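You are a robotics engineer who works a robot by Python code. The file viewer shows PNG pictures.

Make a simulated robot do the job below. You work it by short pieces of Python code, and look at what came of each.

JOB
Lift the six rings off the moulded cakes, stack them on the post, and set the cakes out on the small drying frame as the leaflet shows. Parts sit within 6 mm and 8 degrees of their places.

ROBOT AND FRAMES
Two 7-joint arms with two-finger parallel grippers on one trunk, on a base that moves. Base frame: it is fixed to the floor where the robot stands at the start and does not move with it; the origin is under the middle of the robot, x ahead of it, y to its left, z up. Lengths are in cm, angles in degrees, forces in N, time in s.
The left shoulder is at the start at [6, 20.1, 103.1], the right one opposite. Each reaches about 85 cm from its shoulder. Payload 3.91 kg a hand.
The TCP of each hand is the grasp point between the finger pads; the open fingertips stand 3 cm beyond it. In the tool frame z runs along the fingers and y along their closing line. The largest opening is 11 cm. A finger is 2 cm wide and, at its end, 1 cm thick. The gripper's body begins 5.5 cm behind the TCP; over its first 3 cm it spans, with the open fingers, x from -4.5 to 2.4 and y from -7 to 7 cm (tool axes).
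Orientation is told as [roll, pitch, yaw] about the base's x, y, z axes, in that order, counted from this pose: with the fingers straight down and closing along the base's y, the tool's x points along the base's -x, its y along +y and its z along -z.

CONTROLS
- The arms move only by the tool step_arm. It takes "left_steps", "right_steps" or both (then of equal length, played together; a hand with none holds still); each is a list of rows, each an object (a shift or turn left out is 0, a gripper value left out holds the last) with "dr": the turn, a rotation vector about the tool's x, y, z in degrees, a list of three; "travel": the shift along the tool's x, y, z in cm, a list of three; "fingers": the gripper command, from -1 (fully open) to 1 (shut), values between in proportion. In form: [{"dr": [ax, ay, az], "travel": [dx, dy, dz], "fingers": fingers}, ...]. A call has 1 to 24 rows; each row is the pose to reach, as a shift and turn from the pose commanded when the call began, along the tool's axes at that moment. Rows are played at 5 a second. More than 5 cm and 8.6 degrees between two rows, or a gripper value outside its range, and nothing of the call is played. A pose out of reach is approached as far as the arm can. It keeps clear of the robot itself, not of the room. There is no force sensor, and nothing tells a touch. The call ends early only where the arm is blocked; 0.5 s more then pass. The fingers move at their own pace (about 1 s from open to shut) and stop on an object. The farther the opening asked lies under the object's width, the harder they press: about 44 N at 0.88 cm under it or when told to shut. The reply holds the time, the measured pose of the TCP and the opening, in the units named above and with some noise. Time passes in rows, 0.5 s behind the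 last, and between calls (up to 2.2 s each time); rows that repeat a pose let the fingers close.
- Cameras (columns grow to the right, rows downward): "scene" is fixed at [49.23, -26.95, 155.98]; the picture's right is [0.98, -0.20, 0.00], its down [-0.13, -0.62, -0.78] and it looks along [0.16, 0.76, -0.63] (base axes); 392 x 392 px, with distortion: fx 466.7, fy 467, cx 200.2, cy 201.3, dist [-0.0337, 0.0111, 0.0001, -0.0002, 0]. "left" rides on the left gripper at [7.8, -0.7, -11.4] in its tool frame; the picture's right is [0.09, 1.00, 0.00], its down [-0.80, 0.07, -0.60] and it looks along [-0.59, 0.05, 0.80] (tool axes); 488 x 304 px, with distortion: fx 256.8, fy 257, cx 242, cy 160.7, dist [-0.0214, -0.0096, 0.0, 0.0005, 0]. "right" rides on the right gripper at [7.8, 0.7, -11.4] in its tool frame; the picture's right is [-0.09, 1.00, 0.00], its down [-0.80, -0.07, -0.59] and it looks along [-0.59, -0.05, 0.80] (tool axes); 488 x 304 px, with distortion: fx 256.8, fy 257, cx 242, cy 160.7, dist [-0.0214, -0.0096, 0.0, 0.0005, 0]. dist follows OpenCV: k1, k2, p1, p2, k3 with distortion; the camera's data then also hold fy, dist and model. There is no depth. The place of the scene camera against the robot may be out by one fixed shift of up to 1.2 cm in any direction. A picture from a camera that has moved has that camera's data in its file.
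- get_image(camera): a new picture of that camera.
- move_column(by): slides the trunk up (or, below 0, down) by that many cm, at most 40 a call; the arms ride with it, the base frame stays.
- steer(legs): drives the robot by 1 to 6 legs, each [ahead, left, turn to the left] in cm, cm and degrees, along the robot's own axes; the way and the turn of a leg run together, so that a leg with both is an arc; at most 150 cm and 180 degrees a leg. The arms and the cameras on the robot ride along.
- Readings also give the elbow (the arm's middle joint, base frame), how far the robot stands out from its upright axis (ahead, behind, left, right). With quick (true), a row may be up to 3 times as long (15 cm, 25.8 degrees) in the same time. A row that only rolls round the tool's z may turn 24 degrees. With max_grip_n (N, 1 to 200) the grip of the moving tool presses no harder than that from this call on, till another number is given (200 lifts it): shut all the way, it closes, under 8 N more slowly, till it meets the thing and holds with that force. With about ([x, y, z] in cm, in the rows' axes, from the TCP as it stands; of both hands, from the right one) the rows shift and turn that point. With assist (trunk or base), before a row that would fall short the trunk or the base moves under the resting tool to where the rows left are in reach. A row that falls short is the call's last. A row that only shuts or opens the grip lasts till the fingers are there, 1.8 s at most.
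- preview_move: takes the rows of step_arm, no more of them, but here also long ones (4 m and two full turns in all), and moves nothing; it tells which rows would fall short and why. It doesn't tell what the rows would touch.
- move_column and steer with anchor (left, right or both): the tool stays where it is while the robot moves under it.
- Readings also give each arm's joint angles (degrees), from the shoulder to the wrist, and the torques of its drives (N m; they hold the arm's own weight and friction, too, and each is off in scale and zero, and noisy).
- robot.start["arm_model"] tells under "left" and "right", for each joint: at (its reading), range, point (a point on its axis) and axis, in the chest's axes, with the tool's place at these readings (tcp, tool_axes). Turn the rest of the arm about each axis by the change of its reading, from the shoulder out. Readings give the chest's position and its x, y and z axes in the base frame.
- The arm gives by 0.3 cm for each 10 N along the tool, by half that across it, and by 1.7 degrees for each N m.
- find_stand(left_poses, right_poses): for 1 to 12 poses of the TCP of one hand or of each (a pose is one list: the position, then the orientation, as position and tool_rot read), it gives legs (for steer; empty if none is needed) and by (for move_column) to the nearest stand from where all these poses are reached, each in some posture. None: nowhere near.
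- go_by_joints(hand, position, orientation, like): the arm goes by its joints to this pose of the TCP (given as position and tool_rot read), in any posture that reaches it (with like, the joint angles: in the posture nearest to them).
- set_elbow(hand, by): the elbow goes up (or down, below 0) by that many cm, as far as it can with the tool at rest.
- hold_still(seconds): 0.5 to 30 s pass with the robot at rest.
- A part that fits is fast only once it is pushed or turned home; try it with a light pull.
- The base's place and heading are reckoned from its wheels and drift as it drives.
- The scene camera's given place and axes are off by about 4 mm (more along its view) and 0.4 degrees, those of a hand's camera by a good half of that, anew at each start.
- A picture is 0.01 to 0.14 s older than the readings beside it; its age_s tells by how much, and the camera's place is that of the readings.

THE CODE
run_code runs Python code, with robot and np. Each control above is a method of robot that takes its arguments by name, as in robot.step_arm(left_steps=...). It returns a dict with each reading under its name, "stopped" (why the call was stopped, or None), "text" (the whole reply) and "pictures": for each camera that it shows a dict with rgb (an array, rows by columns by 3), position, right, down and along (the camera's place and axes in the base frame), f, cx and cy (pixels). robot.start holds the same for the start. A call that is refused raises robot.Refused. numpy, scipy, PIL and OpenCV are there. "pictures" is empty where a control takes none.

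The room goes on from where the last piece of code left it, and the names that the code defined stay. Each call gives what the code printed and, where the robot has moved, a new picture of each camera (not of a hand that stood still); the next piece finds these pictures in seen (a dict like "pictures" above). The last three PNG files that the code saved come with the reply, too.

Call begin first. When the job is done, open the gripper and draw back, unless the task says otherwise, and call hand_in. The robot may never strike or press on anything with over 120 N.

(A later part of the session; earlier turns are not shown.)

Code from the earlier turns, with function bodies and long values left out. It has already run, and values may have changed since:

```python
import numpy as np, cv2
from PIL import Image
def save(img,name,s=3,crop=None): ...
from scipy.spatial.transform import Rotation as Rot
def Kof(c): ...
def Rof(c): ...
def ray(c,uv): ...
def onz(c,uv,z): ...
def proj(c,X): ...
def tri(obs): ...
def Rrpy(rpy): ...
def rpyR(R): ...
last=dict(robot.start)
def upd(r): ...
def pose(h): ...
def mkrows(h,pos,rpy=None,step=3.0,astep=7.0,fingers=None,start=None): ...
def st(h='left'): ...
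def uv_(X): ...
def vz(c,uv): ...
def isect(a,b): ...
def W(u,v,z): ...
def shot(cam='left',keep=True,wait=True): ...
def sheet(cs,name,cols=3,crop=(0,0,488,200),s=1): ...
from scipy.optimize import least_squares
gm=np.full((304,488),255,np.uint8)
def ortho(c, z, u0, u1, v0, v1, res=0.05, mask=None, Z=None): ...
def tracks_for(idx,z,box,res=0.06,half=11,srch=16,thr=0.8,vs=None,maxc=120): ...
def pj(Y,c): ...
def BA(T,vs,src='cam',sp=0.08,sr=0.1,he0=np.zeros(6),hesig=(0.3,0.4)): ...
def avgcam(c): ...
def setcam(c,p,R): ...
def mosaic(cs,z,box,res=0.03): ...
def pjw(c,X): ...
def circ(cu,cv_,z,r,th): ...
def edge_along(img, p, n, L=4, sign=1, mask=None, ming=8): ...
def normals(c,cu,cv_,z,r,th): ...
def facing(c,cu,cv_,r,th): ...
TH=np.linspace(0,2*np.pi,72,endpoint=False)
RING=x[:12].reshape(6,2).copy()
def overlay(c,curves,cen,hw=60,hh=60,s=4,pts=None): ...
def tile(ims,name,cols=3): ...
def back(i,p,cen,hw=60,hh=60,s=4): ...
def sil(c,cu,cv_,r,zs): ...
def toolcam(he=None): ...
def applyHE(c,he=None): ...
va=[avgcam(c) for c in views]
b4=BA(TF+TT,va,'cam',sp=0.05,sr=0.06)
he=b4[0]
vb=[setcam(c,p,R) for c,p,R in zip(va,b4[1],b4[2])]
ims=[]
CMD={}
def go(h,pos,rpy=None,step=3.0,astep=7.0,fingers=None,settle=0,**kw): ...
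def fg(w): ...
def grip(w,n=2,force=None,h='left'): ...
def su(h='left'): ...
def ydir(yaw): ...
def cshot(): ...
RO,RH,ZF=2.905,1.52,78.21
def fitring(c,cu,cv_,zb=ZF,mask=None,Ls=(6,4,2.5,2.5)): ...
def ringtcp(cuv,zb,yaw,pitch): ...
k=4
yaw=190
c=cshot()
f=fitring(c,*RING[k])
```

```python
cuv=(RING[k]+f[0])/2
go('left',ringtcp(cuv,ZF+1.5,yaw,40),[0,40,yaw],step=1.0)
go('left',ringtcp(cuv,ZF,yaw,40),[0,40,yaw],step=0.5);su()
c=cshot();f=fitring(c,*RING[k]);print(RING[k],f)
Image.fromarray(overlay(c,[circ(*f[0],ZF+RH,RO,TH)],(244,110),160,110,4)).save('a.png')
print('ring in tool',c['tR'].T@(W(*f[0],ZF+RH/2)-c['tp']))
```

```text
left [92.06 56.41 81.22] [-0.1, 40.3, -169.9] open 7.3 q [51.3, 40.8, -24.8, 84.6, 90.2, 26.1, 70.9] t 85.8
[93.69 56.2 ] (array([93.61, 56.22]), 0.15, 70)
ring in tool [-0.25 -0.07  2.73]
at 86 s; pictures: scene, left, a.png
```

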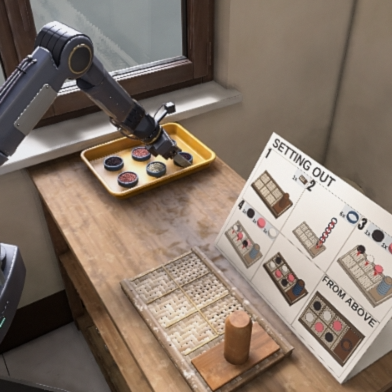

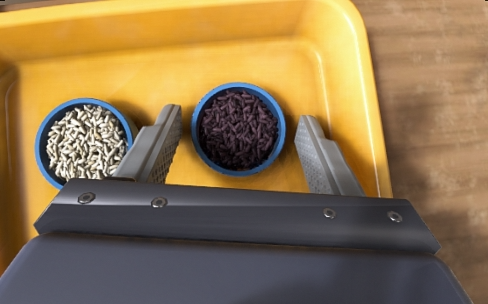

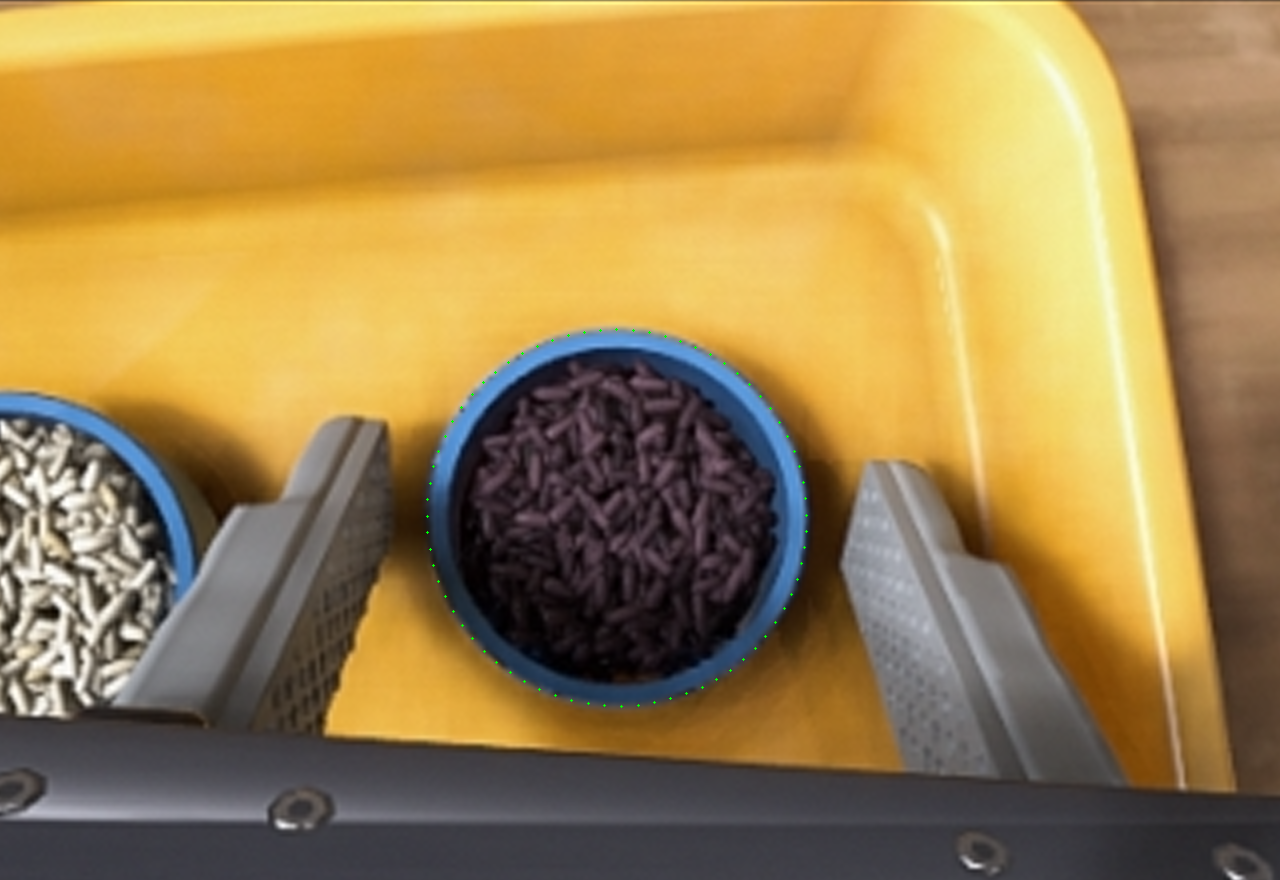

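```python
def rd(n=4):
    A_=[]
    for i in range(n):
        upd(robot.hold_still(seconds=0.5));A_.append(np.r_[uv_(pose('left')[0]),last['left_tool_rot'],last['left_joint torques']])
    return np.array(A_)
print(uv_(CMD['left'][0]),rpyR(CMD['left'][1]));print(rd())
upd(robot.step_arm(left_steps=[{'travel':(CMD['left'][1].T@[0,0,0.4]).tolist()}]));CMD['left']=(CMD['left'][0]+[0,0,0.4],CMD['left'][1])
print(rd())
c2=cshot()
def fitring3(c,x0,mask=None):
    x=np.array(x0,float);img=c['rgb'].astype(np.float32);img=img[...,0]-img[...,2]
    for L in (4,2.5,2.5):
        p,n=normals(c,x[0],x[1],x[2],RO,TH);e,ok=edge_along(img,p,n,L,1,mask,25)
        s=least_squares(lambda x:((pjw(c,circ(*x,RO,TH[ok]))-e[ok])*n[ok]).sum(1),x,loss='soft_l1',f_scale=0.3);x=s.x
    return x
for cc in (c,c2):
    x=fitring3(cc,[*RING[k],79.7]);print(x,x-uv_(cc['position']))
```

```text
[92.31 56.43 81.01] [   0.   40. -170.]
[[  92.05   56.41   81.22   -0.1    40.3  -169.9    -2.01  -18.13   -0.65   -2.67    0.13   -0.02   -0.09]
 [  92.05   56.4    81.21   -0.1    40.3  -169.9    -2.09  -17.78   -0.51   -2.82    0.07    0.09   -0.01]
 [  92.04   56.41   81.21   -0.1    40.3  -169.9    -2.13  -17.57   -0.56   -2.81    0.03    0.03   -0.04]
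 [  92.04   56.41   81.21   -0.1    40.3  -170.     -1.94  -17.72   -0.63   -2.63    0.02    0.04   -0.04]]
[[  92.19   56.41   81.59   -0.1    40.2  -170.     -2.3   -20.99   -0.67   -4.22    0.42    0.3    -0.03]
 [  92.19   56.41   81.58   -0.1    40.2  -170.     -2.29  -20.98   -0.76   -4.16    0.42    0.31   -0.03]
 [  92.19   56.41   81.58   -0.1    40.2  -170.     -2.22  -21.12   -0.6    -4.23    0.39    0.31   -0.01]
 [  92.19   56.41   81.58   -0.1    40.2  -170.     -2.28  -21.16   -0.68   -4.08    0.4     0.3    -0.02]]
[93.6  56.22 79.77] [  2.83  -1.   -15.48]
[93.67 56.19 79.78] [  2.8   -1.   -15.81]
at 92 s; pictures: scene, left
```

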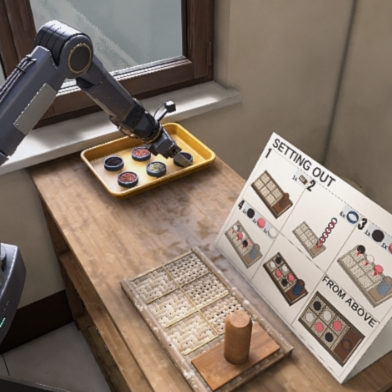

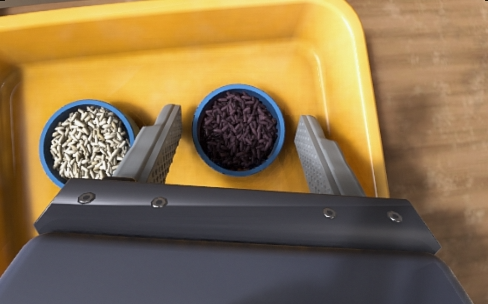

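```python
def nudge(d,h='left',step=0.5,fingers=None,rows_extra=0):
    p,R=CMD[h] if h in CMD else pose(h);d=np.array(d,float);n=max(1,int(np.ceil(np.linalg.norm(d)/step)))
    rows=[{'travel':(R.T@d*i/n).tolist()} for i in range(1,n+1)]
    rows+= [rows[-1]]*rows_extra
    if fingers is not None: rows=[dict(r_,fingers=fingers) for r_ in rows]
    r=upd(robot.step_arm(**{h+'_steps':rows}));CMD[h]=(p+d,R)
    if r.get('stopped'): CMD.pop(h);raise RuntimeError(r['text'])
def fine(pos,tol=0.1,n=2,h='left'):
    for i in range(n):
        e=np.array(pos)-pose(h)[0]
        if np.linalg.norm(e)<tol: break
        nudge(e*0.85,h)
    CMD[h]=((np.array(pos)+pose(h)[0])/2,CMD[h][1])
tg=ringtcp([93.64,56.2],ZF+0.03,yaw,40);fine(tg);su();print(uv_(tg))
print('opening',grip(0,n=6,force=7));su()
c=cshot();x=fitring3(c,[*RING[k],79.7]);print(x)
g0=pose('left')
nudge([0,0,2.5],step=0.3);su()
c1=cshot()
tile([overlay(cc,[],(244,110),110,100,3) for cc in (c,c1)],'a.png',2)
```

```text
left [92.36 56.42 81.18] [0.0, 40.5, -169.9] open 7.3 q [51.4, 41.0, -24.7, 84.2, 90.2, 26.2, 70.9] t 92.9
[92.31 56.43 81.04]
opening 5.67
left [92.38 56.27 81.3 ] [-0.1, 40.3, -170.1] open 5.67 q [51.3, 40.9, -24.8, 84.2, 89.6, 26.3, 71.5] t 95.9
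[93.72 56.09 79.83]
left [92.31 56.39 83.41] [-0.2, 39.9, -170.2] open 5.67 q [49.3, 38.3, -26.8, 84.8, 84.2, 26.6, 77.3] t 98.5
at 99 s; pictures: scene, left, a.png
```

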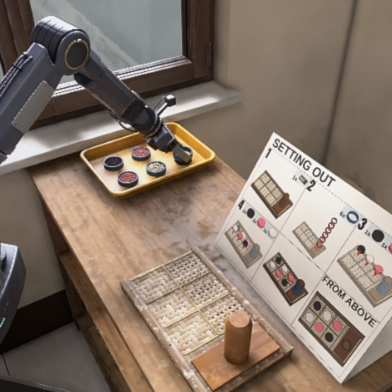

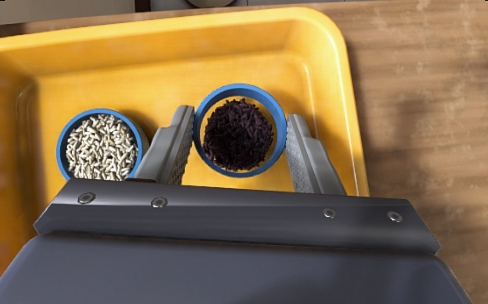

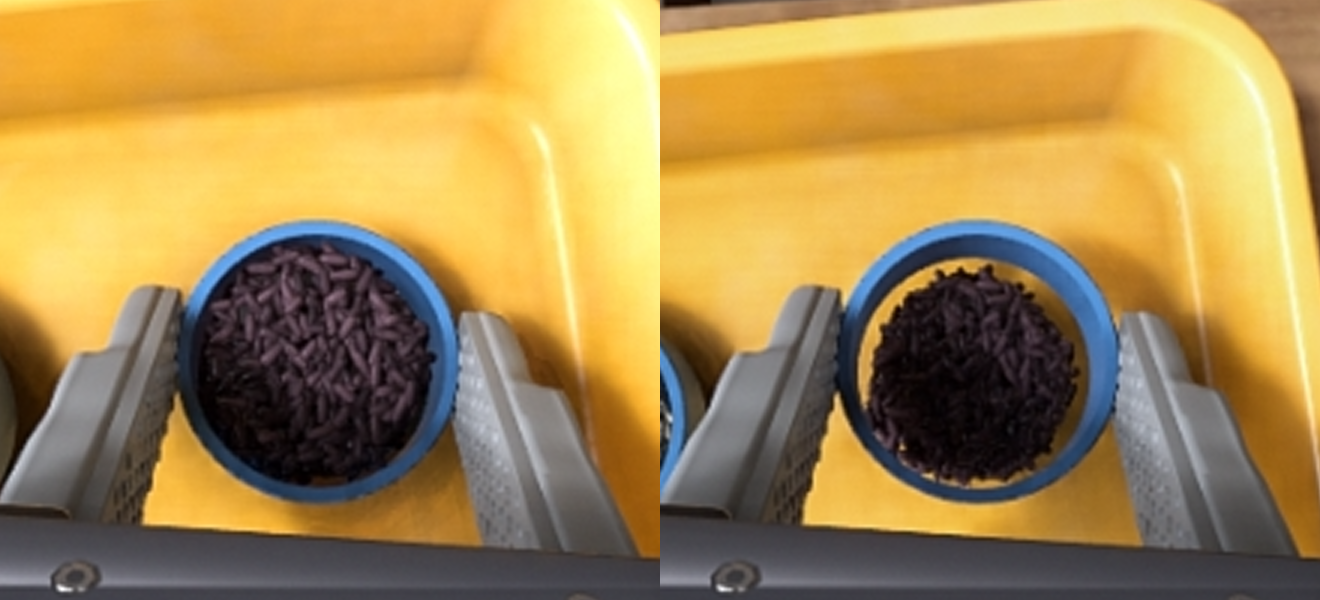

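```python
TC=toolcam()
def circ3(cen,nrm,r,th,dz=0):
    nrm=nrm/np.linalg.norm(nrm);a1=np.cross([0,1,0],nrm);a1/=np.linalg.norm(a1);a2=np.cross(nrm,a1)
    return cen+dz*nrm+r*(np.cos(th)[:,None]*a1+np.sin(th)[:,None]*a2)
def nrm_of(pitch,roll=0): return Rrpy([roll,pitch,0]).T@np.array([0,0,1.])
def n3(c,cen,nrm,r,th,dz):
    p=pjw(c,circ3(cen,nrm,r,th,dz));t=pjw(c,circ3(cen,nrm,r,th+1e-3,dz))-p;n=np.c_[t[:,1],-t[:,0]];n/=np.linalg.norm(n,axis=1,keepdims=True)
    n*=np.sign(((p-pjw(c,cen+dz*nrm))*n).sum(1))[:,None];return p,n
def inhand(rgb,x0,freeRI=True,Ls=(4,2.5,2)):
    # x: top centre (tool), pitch, roll, inner radius
    x=np.array(x0,float);im=rgb.astype(np.float32);img=(im[...,0]-im[...,2])/(im.sum(2)+30)*400
    for L in Ls:
        nr=nrm_of(x[3],x[4]);obs=[]
        P_=circ3(x[:3],nr,1,TH)-x[:3];f=P_@(TC['position']-x[:3])
        for rad,dz,sg,sel in (('o',0,1,f<RO),('o',-RH,1,f>=RO),('i',-RH,-1,f<2.6),('i',0,-1,f>=2.6)):
            if sel.sum()==0: continue
            th=TH[sel];p,n=n3(TC,x[:3],nr,RO if rad=='o' else x[5],th,dz);e,ok=edge_along(img,p,n,L,sg,None,25)
            if ok.sum(): obs.append((rad,dz,th[ok],e[ok],n[ok]))
        F=lambda x:np.concatenate([((pjw(TC,circ3(x[:3],nrm_of(x[3],x[4]),RO if rad=='o' else x[5],th,dz))-e)*n).sum(1) for rad,dz,th,e,n in obs])
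        s=least_squares(F,x,loss='soft_l1',f_scale=0.3);x=s.x
    return x,round(float(np.median(np.abs(s.fun))),2),len(s.fun)
def ringcurves(x): 
    nr=nrm_of(x[3],x[4]);return [circ3(x[:3],nr,RO,TH),circ3(x[:3],nr,x[5],TH,-RH),circ3(x[:3],nr,x[5],TH)]
x0=np.r_[c['tR'].T@(W(*x)-c['tp']),40,0,2.6];print(x0)
nudge([0,0,6],step=1.5)
c2=cshot()
for cc in (c1,c2): IH=inhand(cc['rgb'],x0);print(IH)
Image.fromarray(overlay(dict(TC,rgb=c2['rgb']),ringcurves(IH[0]),(240,130),80,70,6)).save('a.png')
```

```text
[ 0.08 -0.04  2.   40.    0.    2.6 ]
(array([ 0.06,  0.05,  2.13, 40.47,  3.81,  2.66]), 0.28, 142)
(array([ 0.09,  0.04,  2.16, 42.  ,  2.93,  2.68]), 0.18, 141)
at 101 s; pictures: scene, left, a.png
```

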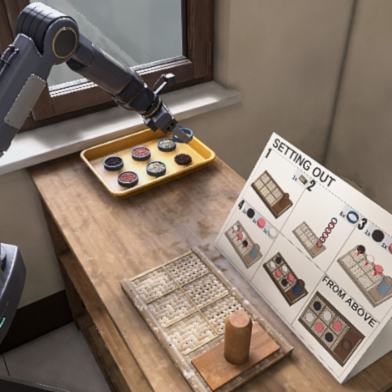

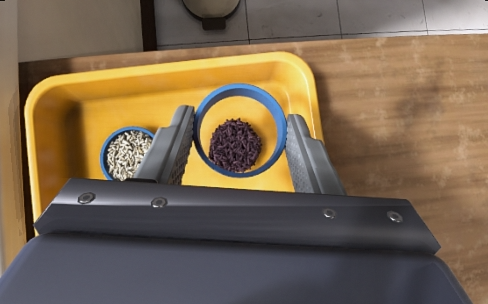

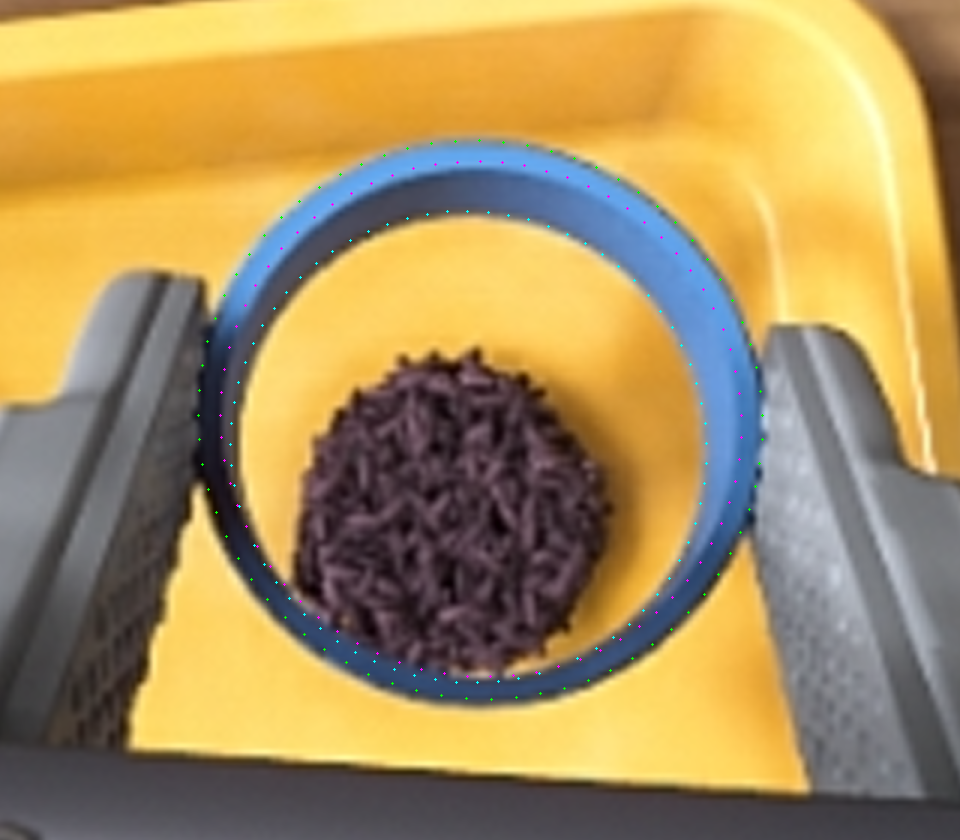

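```python
def inhand(rgb,x0,Ls=(4,2.5,2),RI=2.6):
    x=np.array(x0[:5],float);im=rgb.astype(np.float32);img=(im[...,0]-im[...,2]);pr_=np.array(x0[3:5],float)
    for L in Ls:
        nr=nrm_of(x[3],x[4]);obs=[]
        P_=circ3(x[:3],nr,1,TH)-x[:3];f=P_@(TC['position']-x[:3])
        for rad,dz,sg,sel in (('o',0,1,(f<RO)&(np.abs(P_[:,1])<0.9)),('o',-RH,1,(f>=RO)&(np.abs(P_[:,1])<0.9)),('i',-RH,-1,f<2.6),('i',0,-1,f>=2.6)):
            if sel.sum()==0: continue
            th=TH[sel];p,n=n3(TC,x[:3],nr,RO if rad=='o' else RI,th,dz);e,ok=edge_along(img,p,n,L,sg,None,25)
            if ok.sum(): obs.append((rad,dz,th[ok],e[ok],n[ok]))
        F=lambda x:np.concatenate([((pjw(TC,circ3(x[:3],nrm_of(x[3],x[4]),RO if rad=='o' else RI,th,dz))-e)*n).sum(1) for rad,dz,th,e,n in obs])
        s=least_squares(F,x,loss='soft_l1',f_scale=0.3);x=s.x
    return np.r_[x,RI],round(float(np.median(np.abs(s.fun))),2),len(s.fun)
for cc in (c1,c2): IH=inhand(cc['rgb'],x0);print(IH)
HX=IH[0]
def tcp_for(hx,cuv,zb,rpy):
    # TCP that puts the held ring's middle over cuv with its bottom at zb
    mid=hx[:3]-nrm_of(hx[3],hx[4])*RH/2
    return W(cuv[0],cuv[1],zb+RH/2)-Rrpy(rpy)@mid
PU=np.array([68.25,-5.83]);PZ=91.22
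go('left',W(84,50,96),[0,40,170],step=2.5)
go('left',W(70,25,99),[0,40,125],step=2.5)
o=[0,40,110]
tg=tcp_for(HX,PU,PZ+2.5,o);go('left',tg+[0,0,2],o,step=2.5);go('left',tg,o,step=1);su()
def fitpost(c,cuv,L=(5,3,2.5)):
    x=np.array(cuv,float);img=c['rgb'].astype(np.float32).mean(2)
    for L_ in L:
        p,n=normals(c,x[0],x[1],PZ,1.73,TH);e,ok=edge_along(img,p,n,L_,0,None,6)
        s=least_squares(lambda x:((pjw(c,circ(x[0],x[1],PZ,1.73,TH[ok]))-e[ok])*n[ok]).sum(1),x,loss='cauchy',f_scale=0.5);x=s.x
    return x,round(float(np.median(np.abs(s.fun))),2),len(s.fun)
def postview(c,hx,name='a.png'):
    Rc=Rof(c)@Rof(TC).T;tw=lambda X:(X-TC['position'])@Rc.T+c['position']
    rc=[tw(q) for q in ringcurves(hx)]
    print('ring top',uv_(tw(hx[:3])),'bottom',uv_(tw(hx[:3]-nrm_of(hx[3],hx[4])*RH)))
    im=overlay(c,[rc[0],rc[1],circ(*PU,PZ,1.73,TH),circ(*PU,PZ-1.5,2.35,TH)],(240,130),80,70,5)
    tile([im,overlay(c,[],(240,130),80,70,5)],name,2)
c=cshot();print(fitpost(c,PU));postview(c,HX)
```

```text
(array([ 0.11,  0.  ,  2.  , 40.26,  0.31,  2.6 ]), 0.09, 114)
(array([ 0.12, -0.  ,  2.  , 40.52, -0.05,  2.6 ]), 0.08, 119)
left [68.05 -4.53 96.58] [0.0, 40.1, 110.2] open 5.67 q [-9.1, 37.2, -9.7, 88.1, 28.9, 29.5, 111.3] t 109.4
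(array([68.23, -5.82]), 0.26, 68)
ring top [68.12 -5.9  95.19] bottom [68.11 -5.89 93.67]
at 110 s; pictures: scene, left, a.png
```

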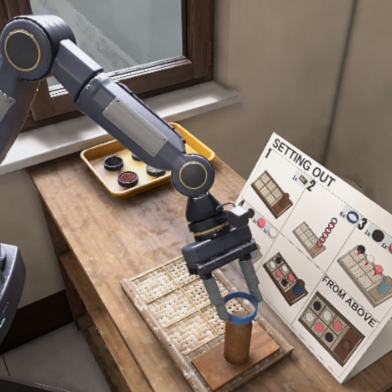

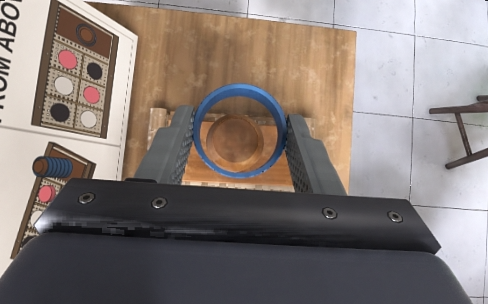

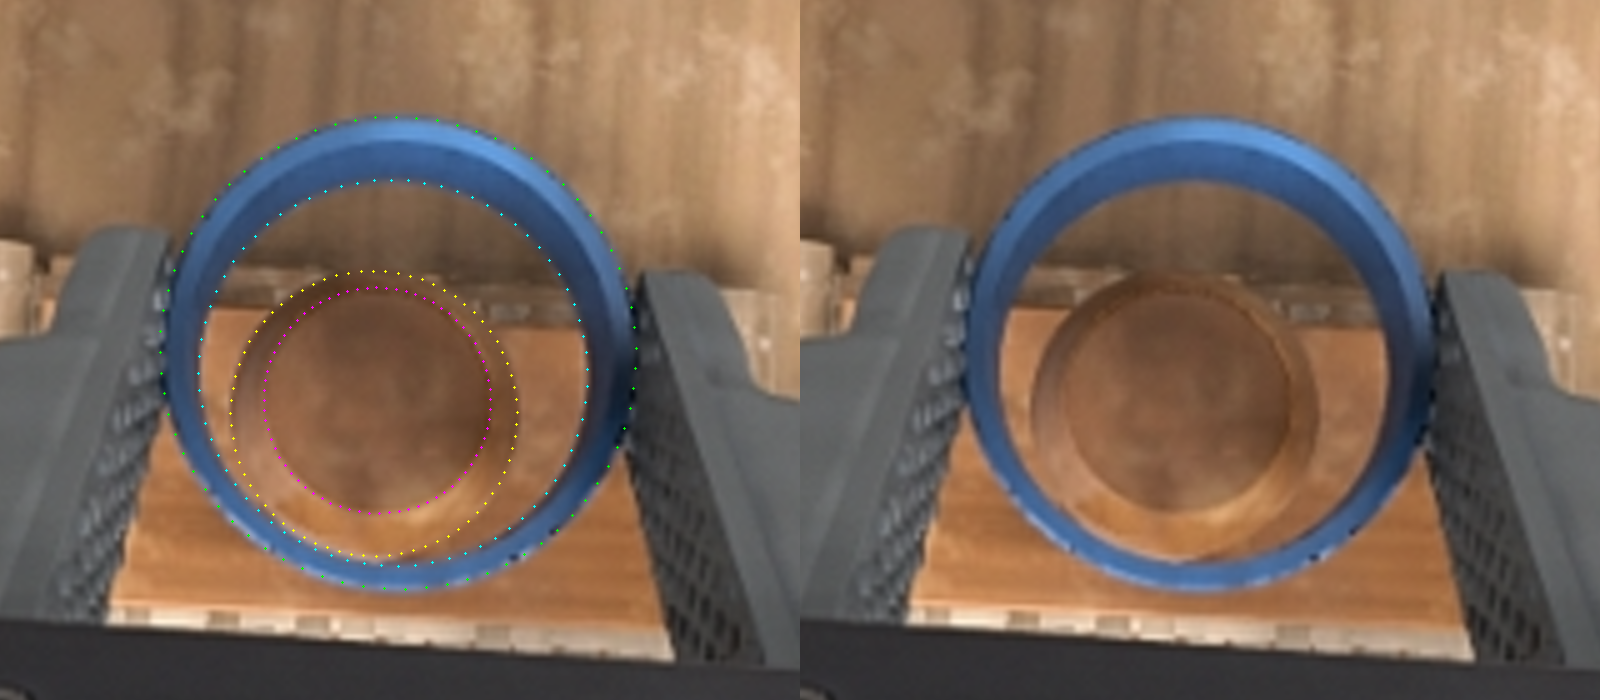

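```python
def sweep(cs,boxes,zs):
    out=[]
    for z in zs:
        sc=[]
        for box in boxes:
            O=[ortho(c,z,*box,res=0.05,mask=gm) for c in cs];G=[]
            for o_ in O:
                if o_[1].min()==0: continue
                g=o_[0].astype(np.float32).mean(2);g=cv2.GaussianBlur(g,(0,0),1.2)-cv2.GaussianBlur(g,(0,0),8);g=g-g.mean();G.append(g.ravel()/np.linalg.norm(g))
            G=np.array(G);sc.append(np.median((G@G.T)[np.triu_indices(len(G),1)]))
        out.append(sc)
    return np.c_[zs,out]
print(sweep([vb[i] for i in (0,1,4,5,6,7,18,19,22)],[(61.2,64.5,-8.8,-3.4)],np.arange(79.8,81,.1)).T)
nudge(W(0.12,0.07,0)+[0,0,-1.5],step=0.75)
nudge([0,0,-3.5],step=0.5);su()
c=cshot();print(fitpost(c,PU));postview(c,HX)
```

```text
[[79.8  79.9  80.   80.1  80.2  80.3  80.4  80.5  80.6  80.7  80.8  80.9  81.  ]
 [ 0.11  0.18  0.27  0.37  0.49  0.62  0.75  0.88  0.95  0.97  0.92  0.82  0.69]]
left [68.5  -4.45 91.61] [0.0, 40.1, 110.2] open 5.67 q [-3.5, 41.7, -5.0, 89.7, 32.2, 23.7, 104.4] t 112.7
(array([68.35, -5.87]), 0.28, 69)
ring top [68.45 -5.85 90.19] bottom [68.45 -5.84 88.67]
at 113 s; pictures: scene, left, a.png
```

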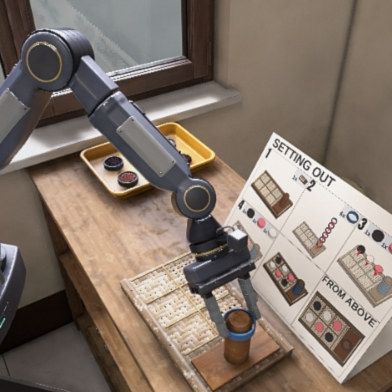

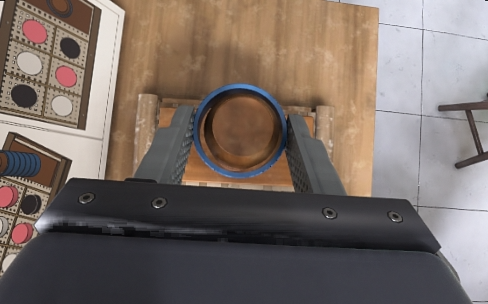

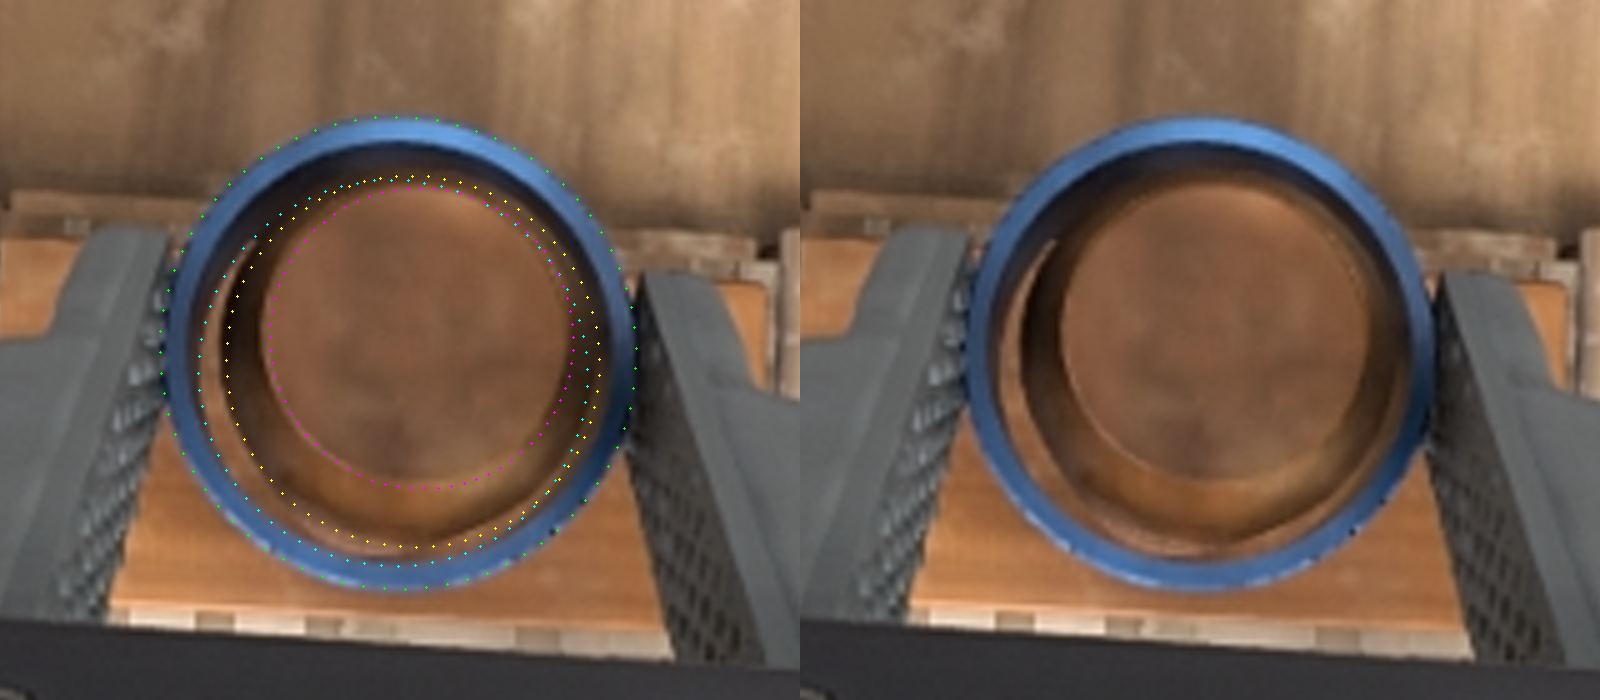

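```python
ZB=80.67
def held(c,hx):
    Rc=Rof(c)@Rof(TC).T;tw=lambda X:(X-TC['position'])@Rc.T+c['position']
    return uv_(tw(hx[:3]-nrm_of(hx[3],hx[4])*RH))
nudge(W(-0.1,-0.02,0)+[0,0,-1.0],step=0.5)
nudge([0,0,-2.8],step=0.5);su()
c=cshot();print(fitpost(c,PU));postview(c,HX,'a.png')
save(robot.get_image(camera='scene')['pictures']['scene']['rgb'],'b.png',6,(160,240,310,392))
```

```text
left [68.53 -4.34 87.78] [0.0, 40.1, 110.2] open 5.67 q [0.8, 46.0, -1.0, 90.1, 34.1, 19.2, 99.4] t 115.6
(array([68.34, -5.76]), 0.22, 69)
ring top [68.43 -5.79 86.39] bottom [68.43 -5.78 84.87]
at 116 s; pictures: scene, left, a.png, b.png
```

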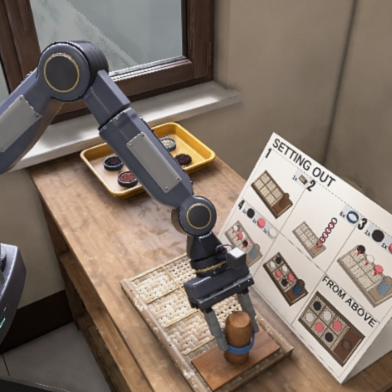

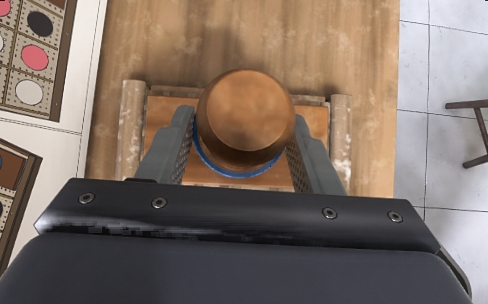

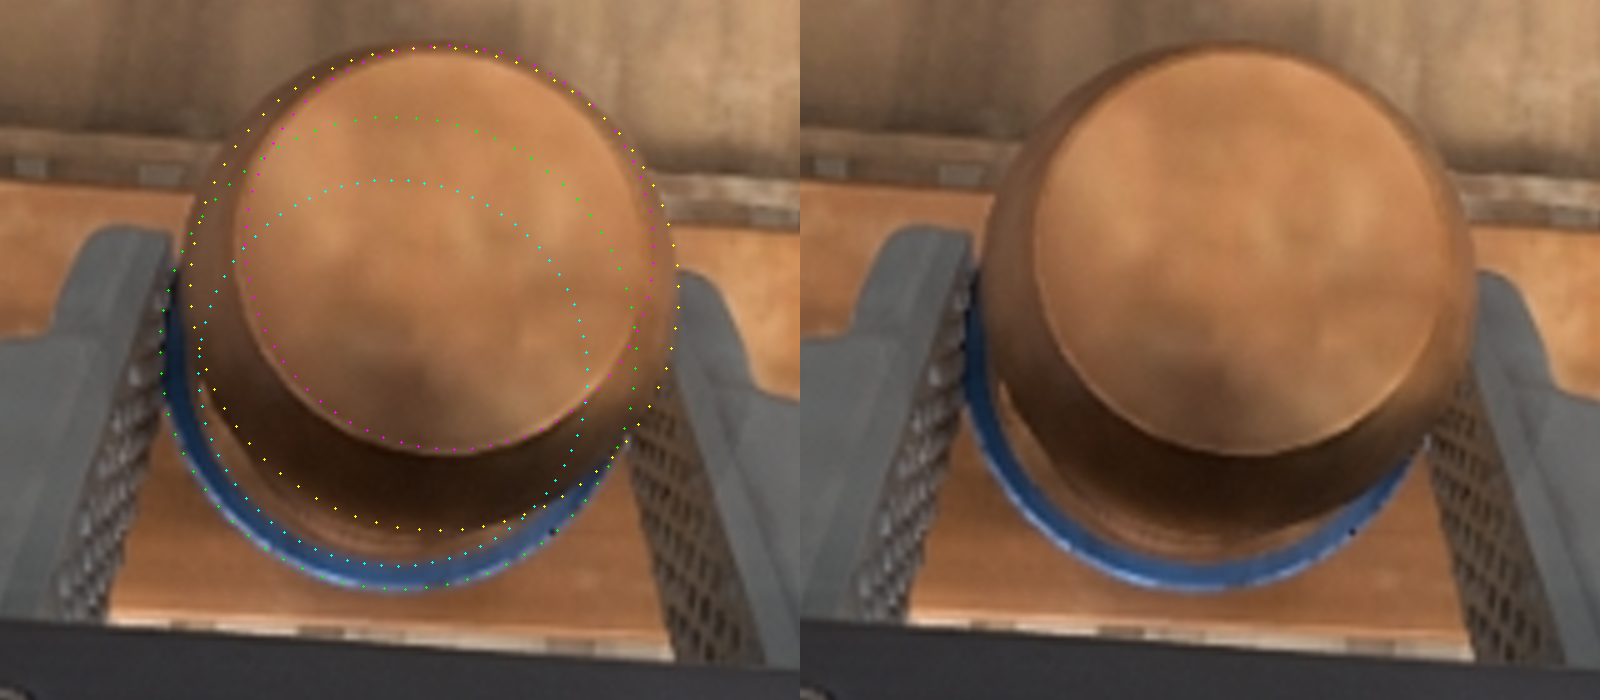

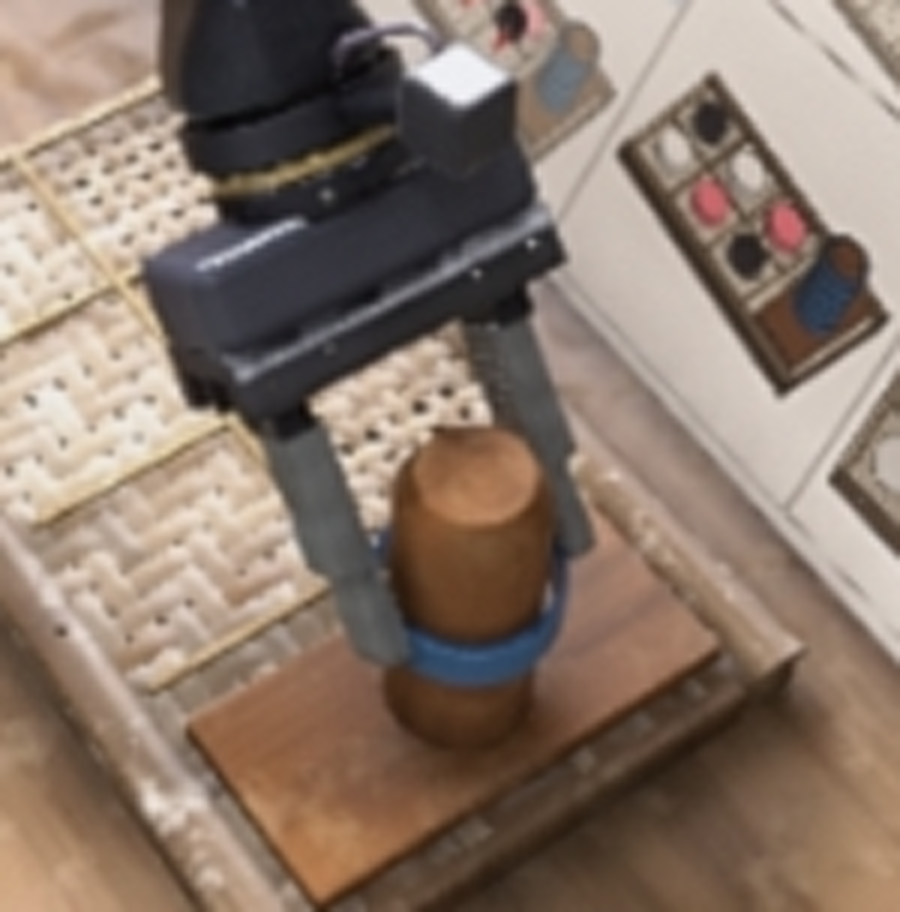

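```python
nudge(W(-0.12,-0.02,0)+[0,0,-1.0],step=0.5)
nudge([0,0,-2.5],step=0.5);su()
c=cshot();hb=held(c,HX);print(hb)
nudge([0,0,ZB+0.08-hb[2]],step=0.25);su()
c=cshot();print(held(c,HX))
print(grip(7.3,n=4));su()
c1=cshot()
tile([overlay(cc,[],(244,110),110,100,3) for cc in (c,c1)],'a.png',2)
save(robot.get_image(camera='scene')['pictures']['scene']['rgb'],'b.png',6,(160,240,310,392))
```

```text
left [68.26 -4.44 84.33] [0.0, 40.1, 110.2] open 5.67 q [4.9, 50.1, 3.2, 90.4, 35.3, 14.9, 94.8] t 118.4
[68.21 -5.82 81.35]
left [68.23 -4.44 83.63] [0.0, 40.1, 110.3] open 5.67 q [5.6, 50.9, 3.7, 90.1, 35.4, 14.3, 94.1] t 119.9
[68.21 -5.89 80.72]
7.28
left [68.2  -4.46 83.66] [0.1, 40.1, 110.3] open 7.28 q [5.5, 50.9, 3.6, 90.1, 35.4, 14.4, 94.2] t 121.8
at 122 s; pictures: scene, left, a.png, b.png
```

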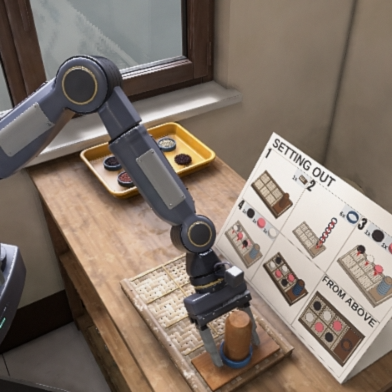

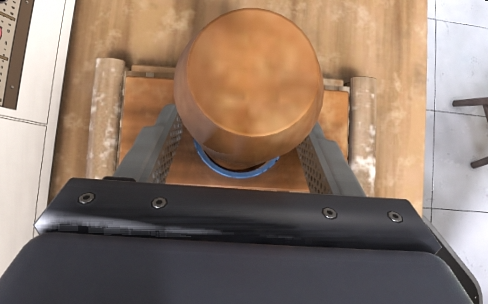

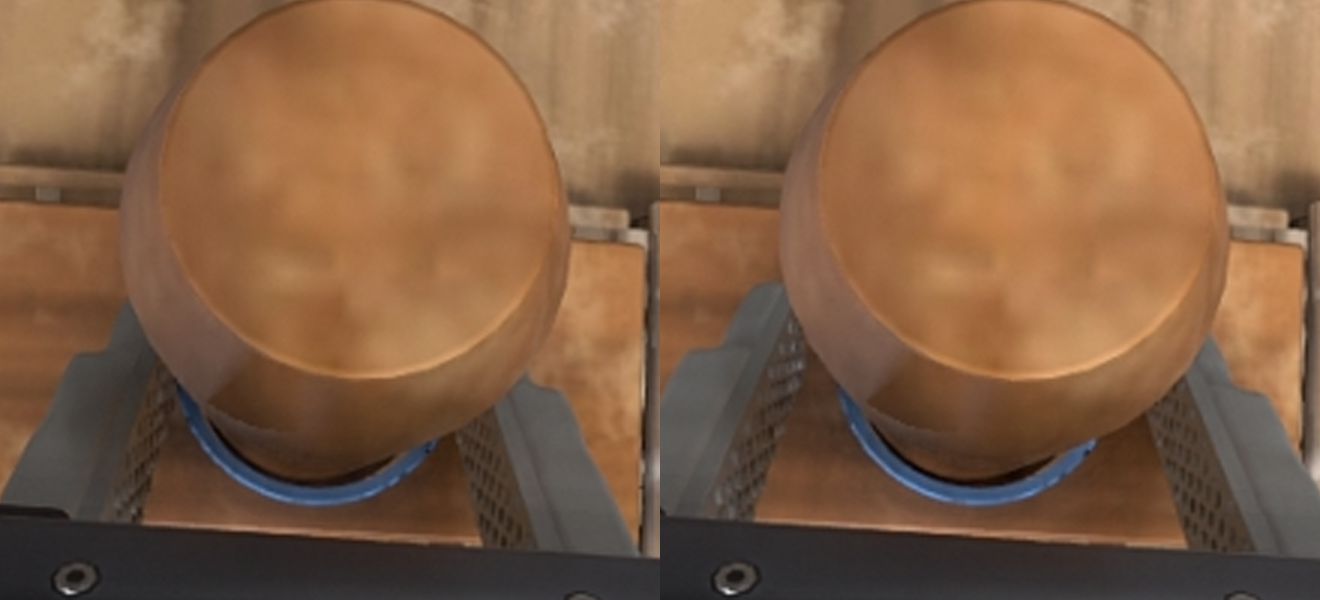

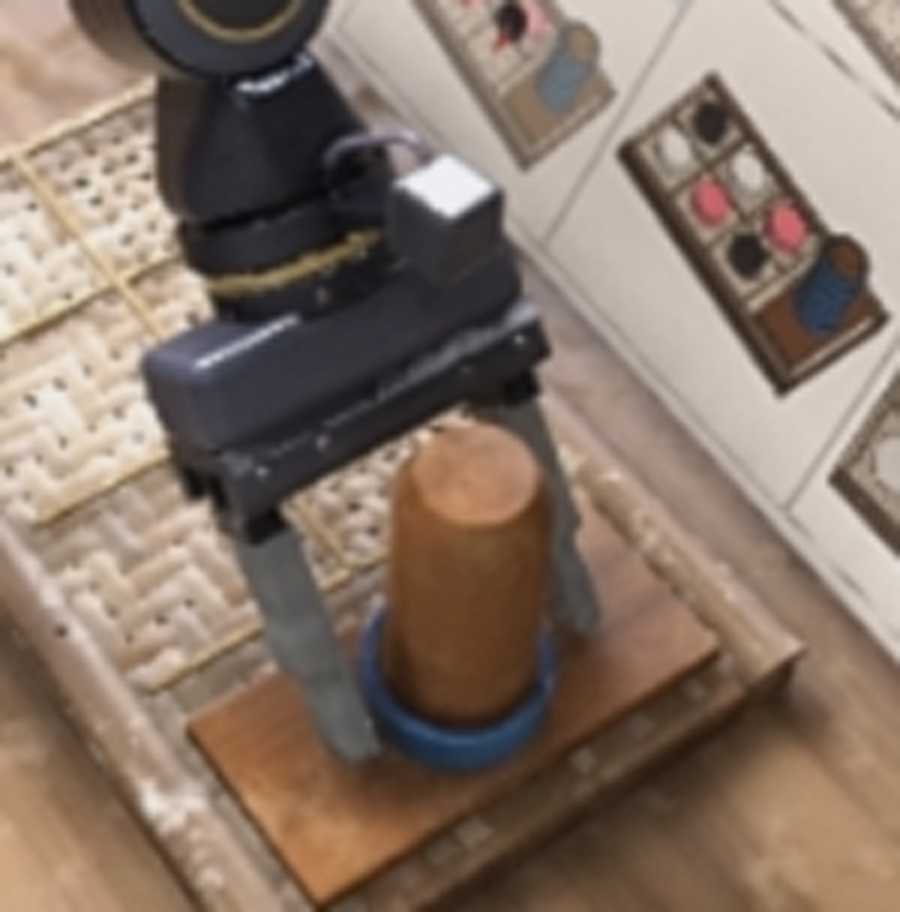

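```python
def ringtcp(cuv,zb,yaw,pitch):
    if pitch==0: return W(cuv[0],cuv[1],zb+3.2)+0.1*ydir(yaw)
    return W(cuv[0],cuv[1],zb+3.15)+1.3*ydir(yaw)
def pick_ring(k,yaw,pitch):
    global HX
    o=[0,pitch,yaw]
    go('left',ringtcp(RING[k],ZF+4.5,yaw,pitch),o,step=2,fingers=fg(7.3))
    c=cshot();f=fitring(c,*RING[k]);print('seen',RING[k],f)
    assert np.linalg.norm(f[0]-RING[k])<0.4
    cuv=(RING[k]+f[0])/2
    tg=ringtcp(cuv,ZF,yaw,pitch)
    go('left',tg+[0,0,1.0],o,step=1.0)
    c=cshot();f=fitring(c,*RING[k]);print('seen',f)
    rel=W(*f[0],0)-(c['position']-Rof(c)@Rof(TC).T@TC['position'])  # ring from TCP, by the picture alone
    d=rel+ringtcp([0,0],0,yaw,pitch);d[2]=tg[2]-c['tp'][2];print('last step',uv_(d))
    assert np.linalg.norm(d[:2])<0.45
    nudge(d,step=0.35);su()
    w=grip(0,n=6,force=7);print('opening',w);assert 5.5<w<5.95
    c=cshot();x0=np.r_[c['tR'].T@(W(*f[0],ZF+RH)-c['tp']),pitch,0,2.6]
    nudge([0,0,2.4],step=0.3);c1=cshot()
    nudge([0,0,6],step=1.5);c2=cshot()
    IH=inhand(c2['rgb'],x0);print('x0',x0,'in hand',IH);HX=IH[0]
    tile([overlay(c,[],(240,110),90,90,3),overlay(c1,[],(240,110),90,90,3),overlay(dict(TC,rgb=c2['rgb']),ringcurves(HX),(240,110),90,90,3)],'a.png')
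nudge(W(0,0.5,1.5),step=0.75);nudge(W(0,3,11),step=2)
go('left',W(70,25,99),[0,40,125],step=3)
go('left',W(81,52,96),[0,40,175],step=3)
pick_ring(2,190,40)
```

```text
seen [84.64 56.03] (array([84.64, 56.28]), 0.05, 72)
seen (array([84.72, 56.23]), 0.13, 72)
last step [ 0.12  0.12 -1.05]
left [83.49 56.53 81.37] [0.1, 40.2, -169.8] open 7.28 q [52.5, 33.0, -26.0, 103.5, 107.7, 30.0, 46.4] t 135.0
opening 5.68
x0 [-0.14  0.08  2.08 40.    0.    2.6 ] in hand (array([-0.09, -0.01,  1.97, 40.12, -0.1 ,  2.6 ]), 0.11, 118)
at 143 s; pictures: scene, left, a.png
```

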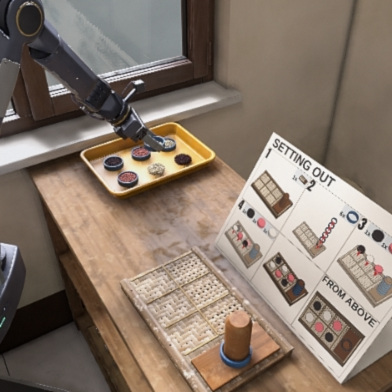

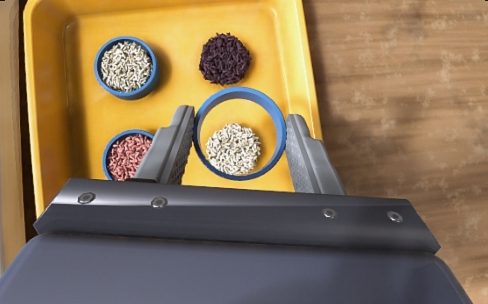

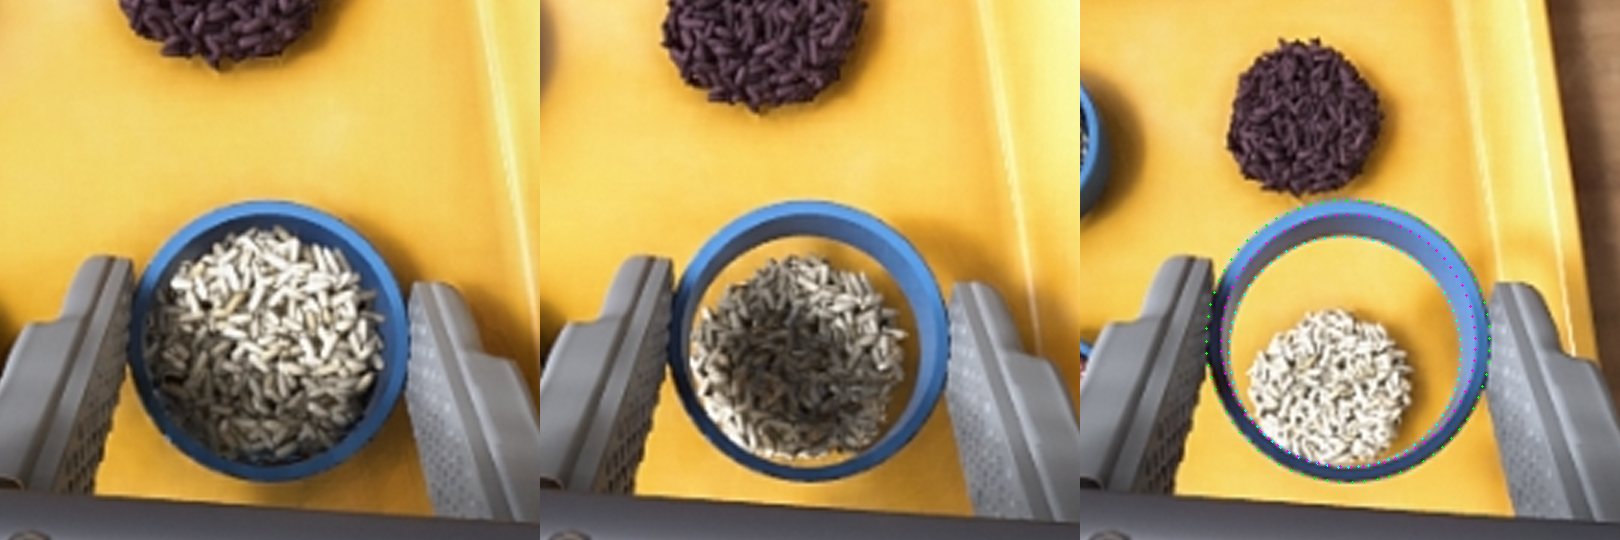

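```python
def align(c,hx,L=(5,3,2.5),lim=0.5):
    f=fitpost(c,PU,L);hb=held(c,hx);d=f[0]-hb[:2];print('post',f,'ring bottom',hb,'off',d)
    assert np.linalg.norm(d)<lim and np.linalg.norm(f[0]-PU)<0.45
    return d,hb
def thread(n,o):
    tg=tcp_for(HX,PU,PZ+1.0,o);go('left',tg+[0,0,3.5],o,step=2.5);go('left',tg,o,step=1)
    c=cshot();d,hb=align(c,HX,lim=0.6)
    nudge(W(*d,0)+[0,0,-0.8],step=0.5)
    nudge([0,0,-1.7],step=0.5)
    c=cshot();d,hb=align(c,HX);postview(c,HX,'a.png');su()
    return d,hb
def lower(n,d,hb,vis=True):
    zt=ZB+n*RH+0.06
    while hb[2]-zt>1.0:
        dz=min(3.0,hb[2]-zt-0.6)
        nudge(W(*(d*0.8),0)+[0,0,-dz],step=0.5)
        c=cshot();hb=held(c,HX)
        if vis and c['position'][2]>PZ+9: d,hb=align(c,HX)
        else: d=PU-hb[:2];d=d*0.6;print('ring bottom',hb)
    nudge(W(*(d*0.8),0)+[0,0,zt-hb[2]],step=0.25);su()
    c=cshot();print('at release',held(c,HX),'want',zt)
    print(grip(7.3,n=4));c1=cshot()
    sc=robot.get_image(camera='scene')['pictures']['scene']
    tile([overlay(cc,[],(244,110),90,90,3) for cc in (c,c1)]+[overlay(sc,[],(237,335),45,45,6)],'b.png',3)
go('left',W(82,48,96),[0,40,170],step=2.5)
go('left',W(70,25,99),[0,40,125],step=2.5)
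d,hb=thread(1,[0,40,110])
lower(1,d,hb)
```

```text
post (array([68.28, -5.75]), 0.27, 67) ring bottom [68.23 -5.88 92.12] off [0.05 0.14]
post (array([68.26, -5.73]), 0.3, 72) ring bottom [68.26 -5.79 89.62] off [0.   0.06]
ring top [68.25 -5.81 91.14] bottom [68.26 -5.79 89.62]
left [68.14 -4.58 92.68] [-0.3, 39.6, 109.9] open 5.69 q [-4.6, 41.0, -5.2, 88.9, 28.5, 24.9, 108.6] t 154.7
post (array([68.25, -5.75]), 0.18, 67) ring bottom [68.28 -5.6  86.63] off [-0.03 -0.15]
post (array([68.22, -5.85]), 0.29, 69) ring bottom [68.24 -5.91 83.66] off [-0.02  0.06]
ring bottom [68.26 -5.8  82.89]
left [68.21 -4.74 85.2 ] [-0.3, 39.6, 110.0] open 5.69 q [3.5, 49.1, 2.2, 89.7, 31.6, 16.3, 99.4] t 161.3
at release [68.25 -5.88 82.22] want 82.25
7.27
at 164 s; pictures: scene, left, a.png, b.png
```

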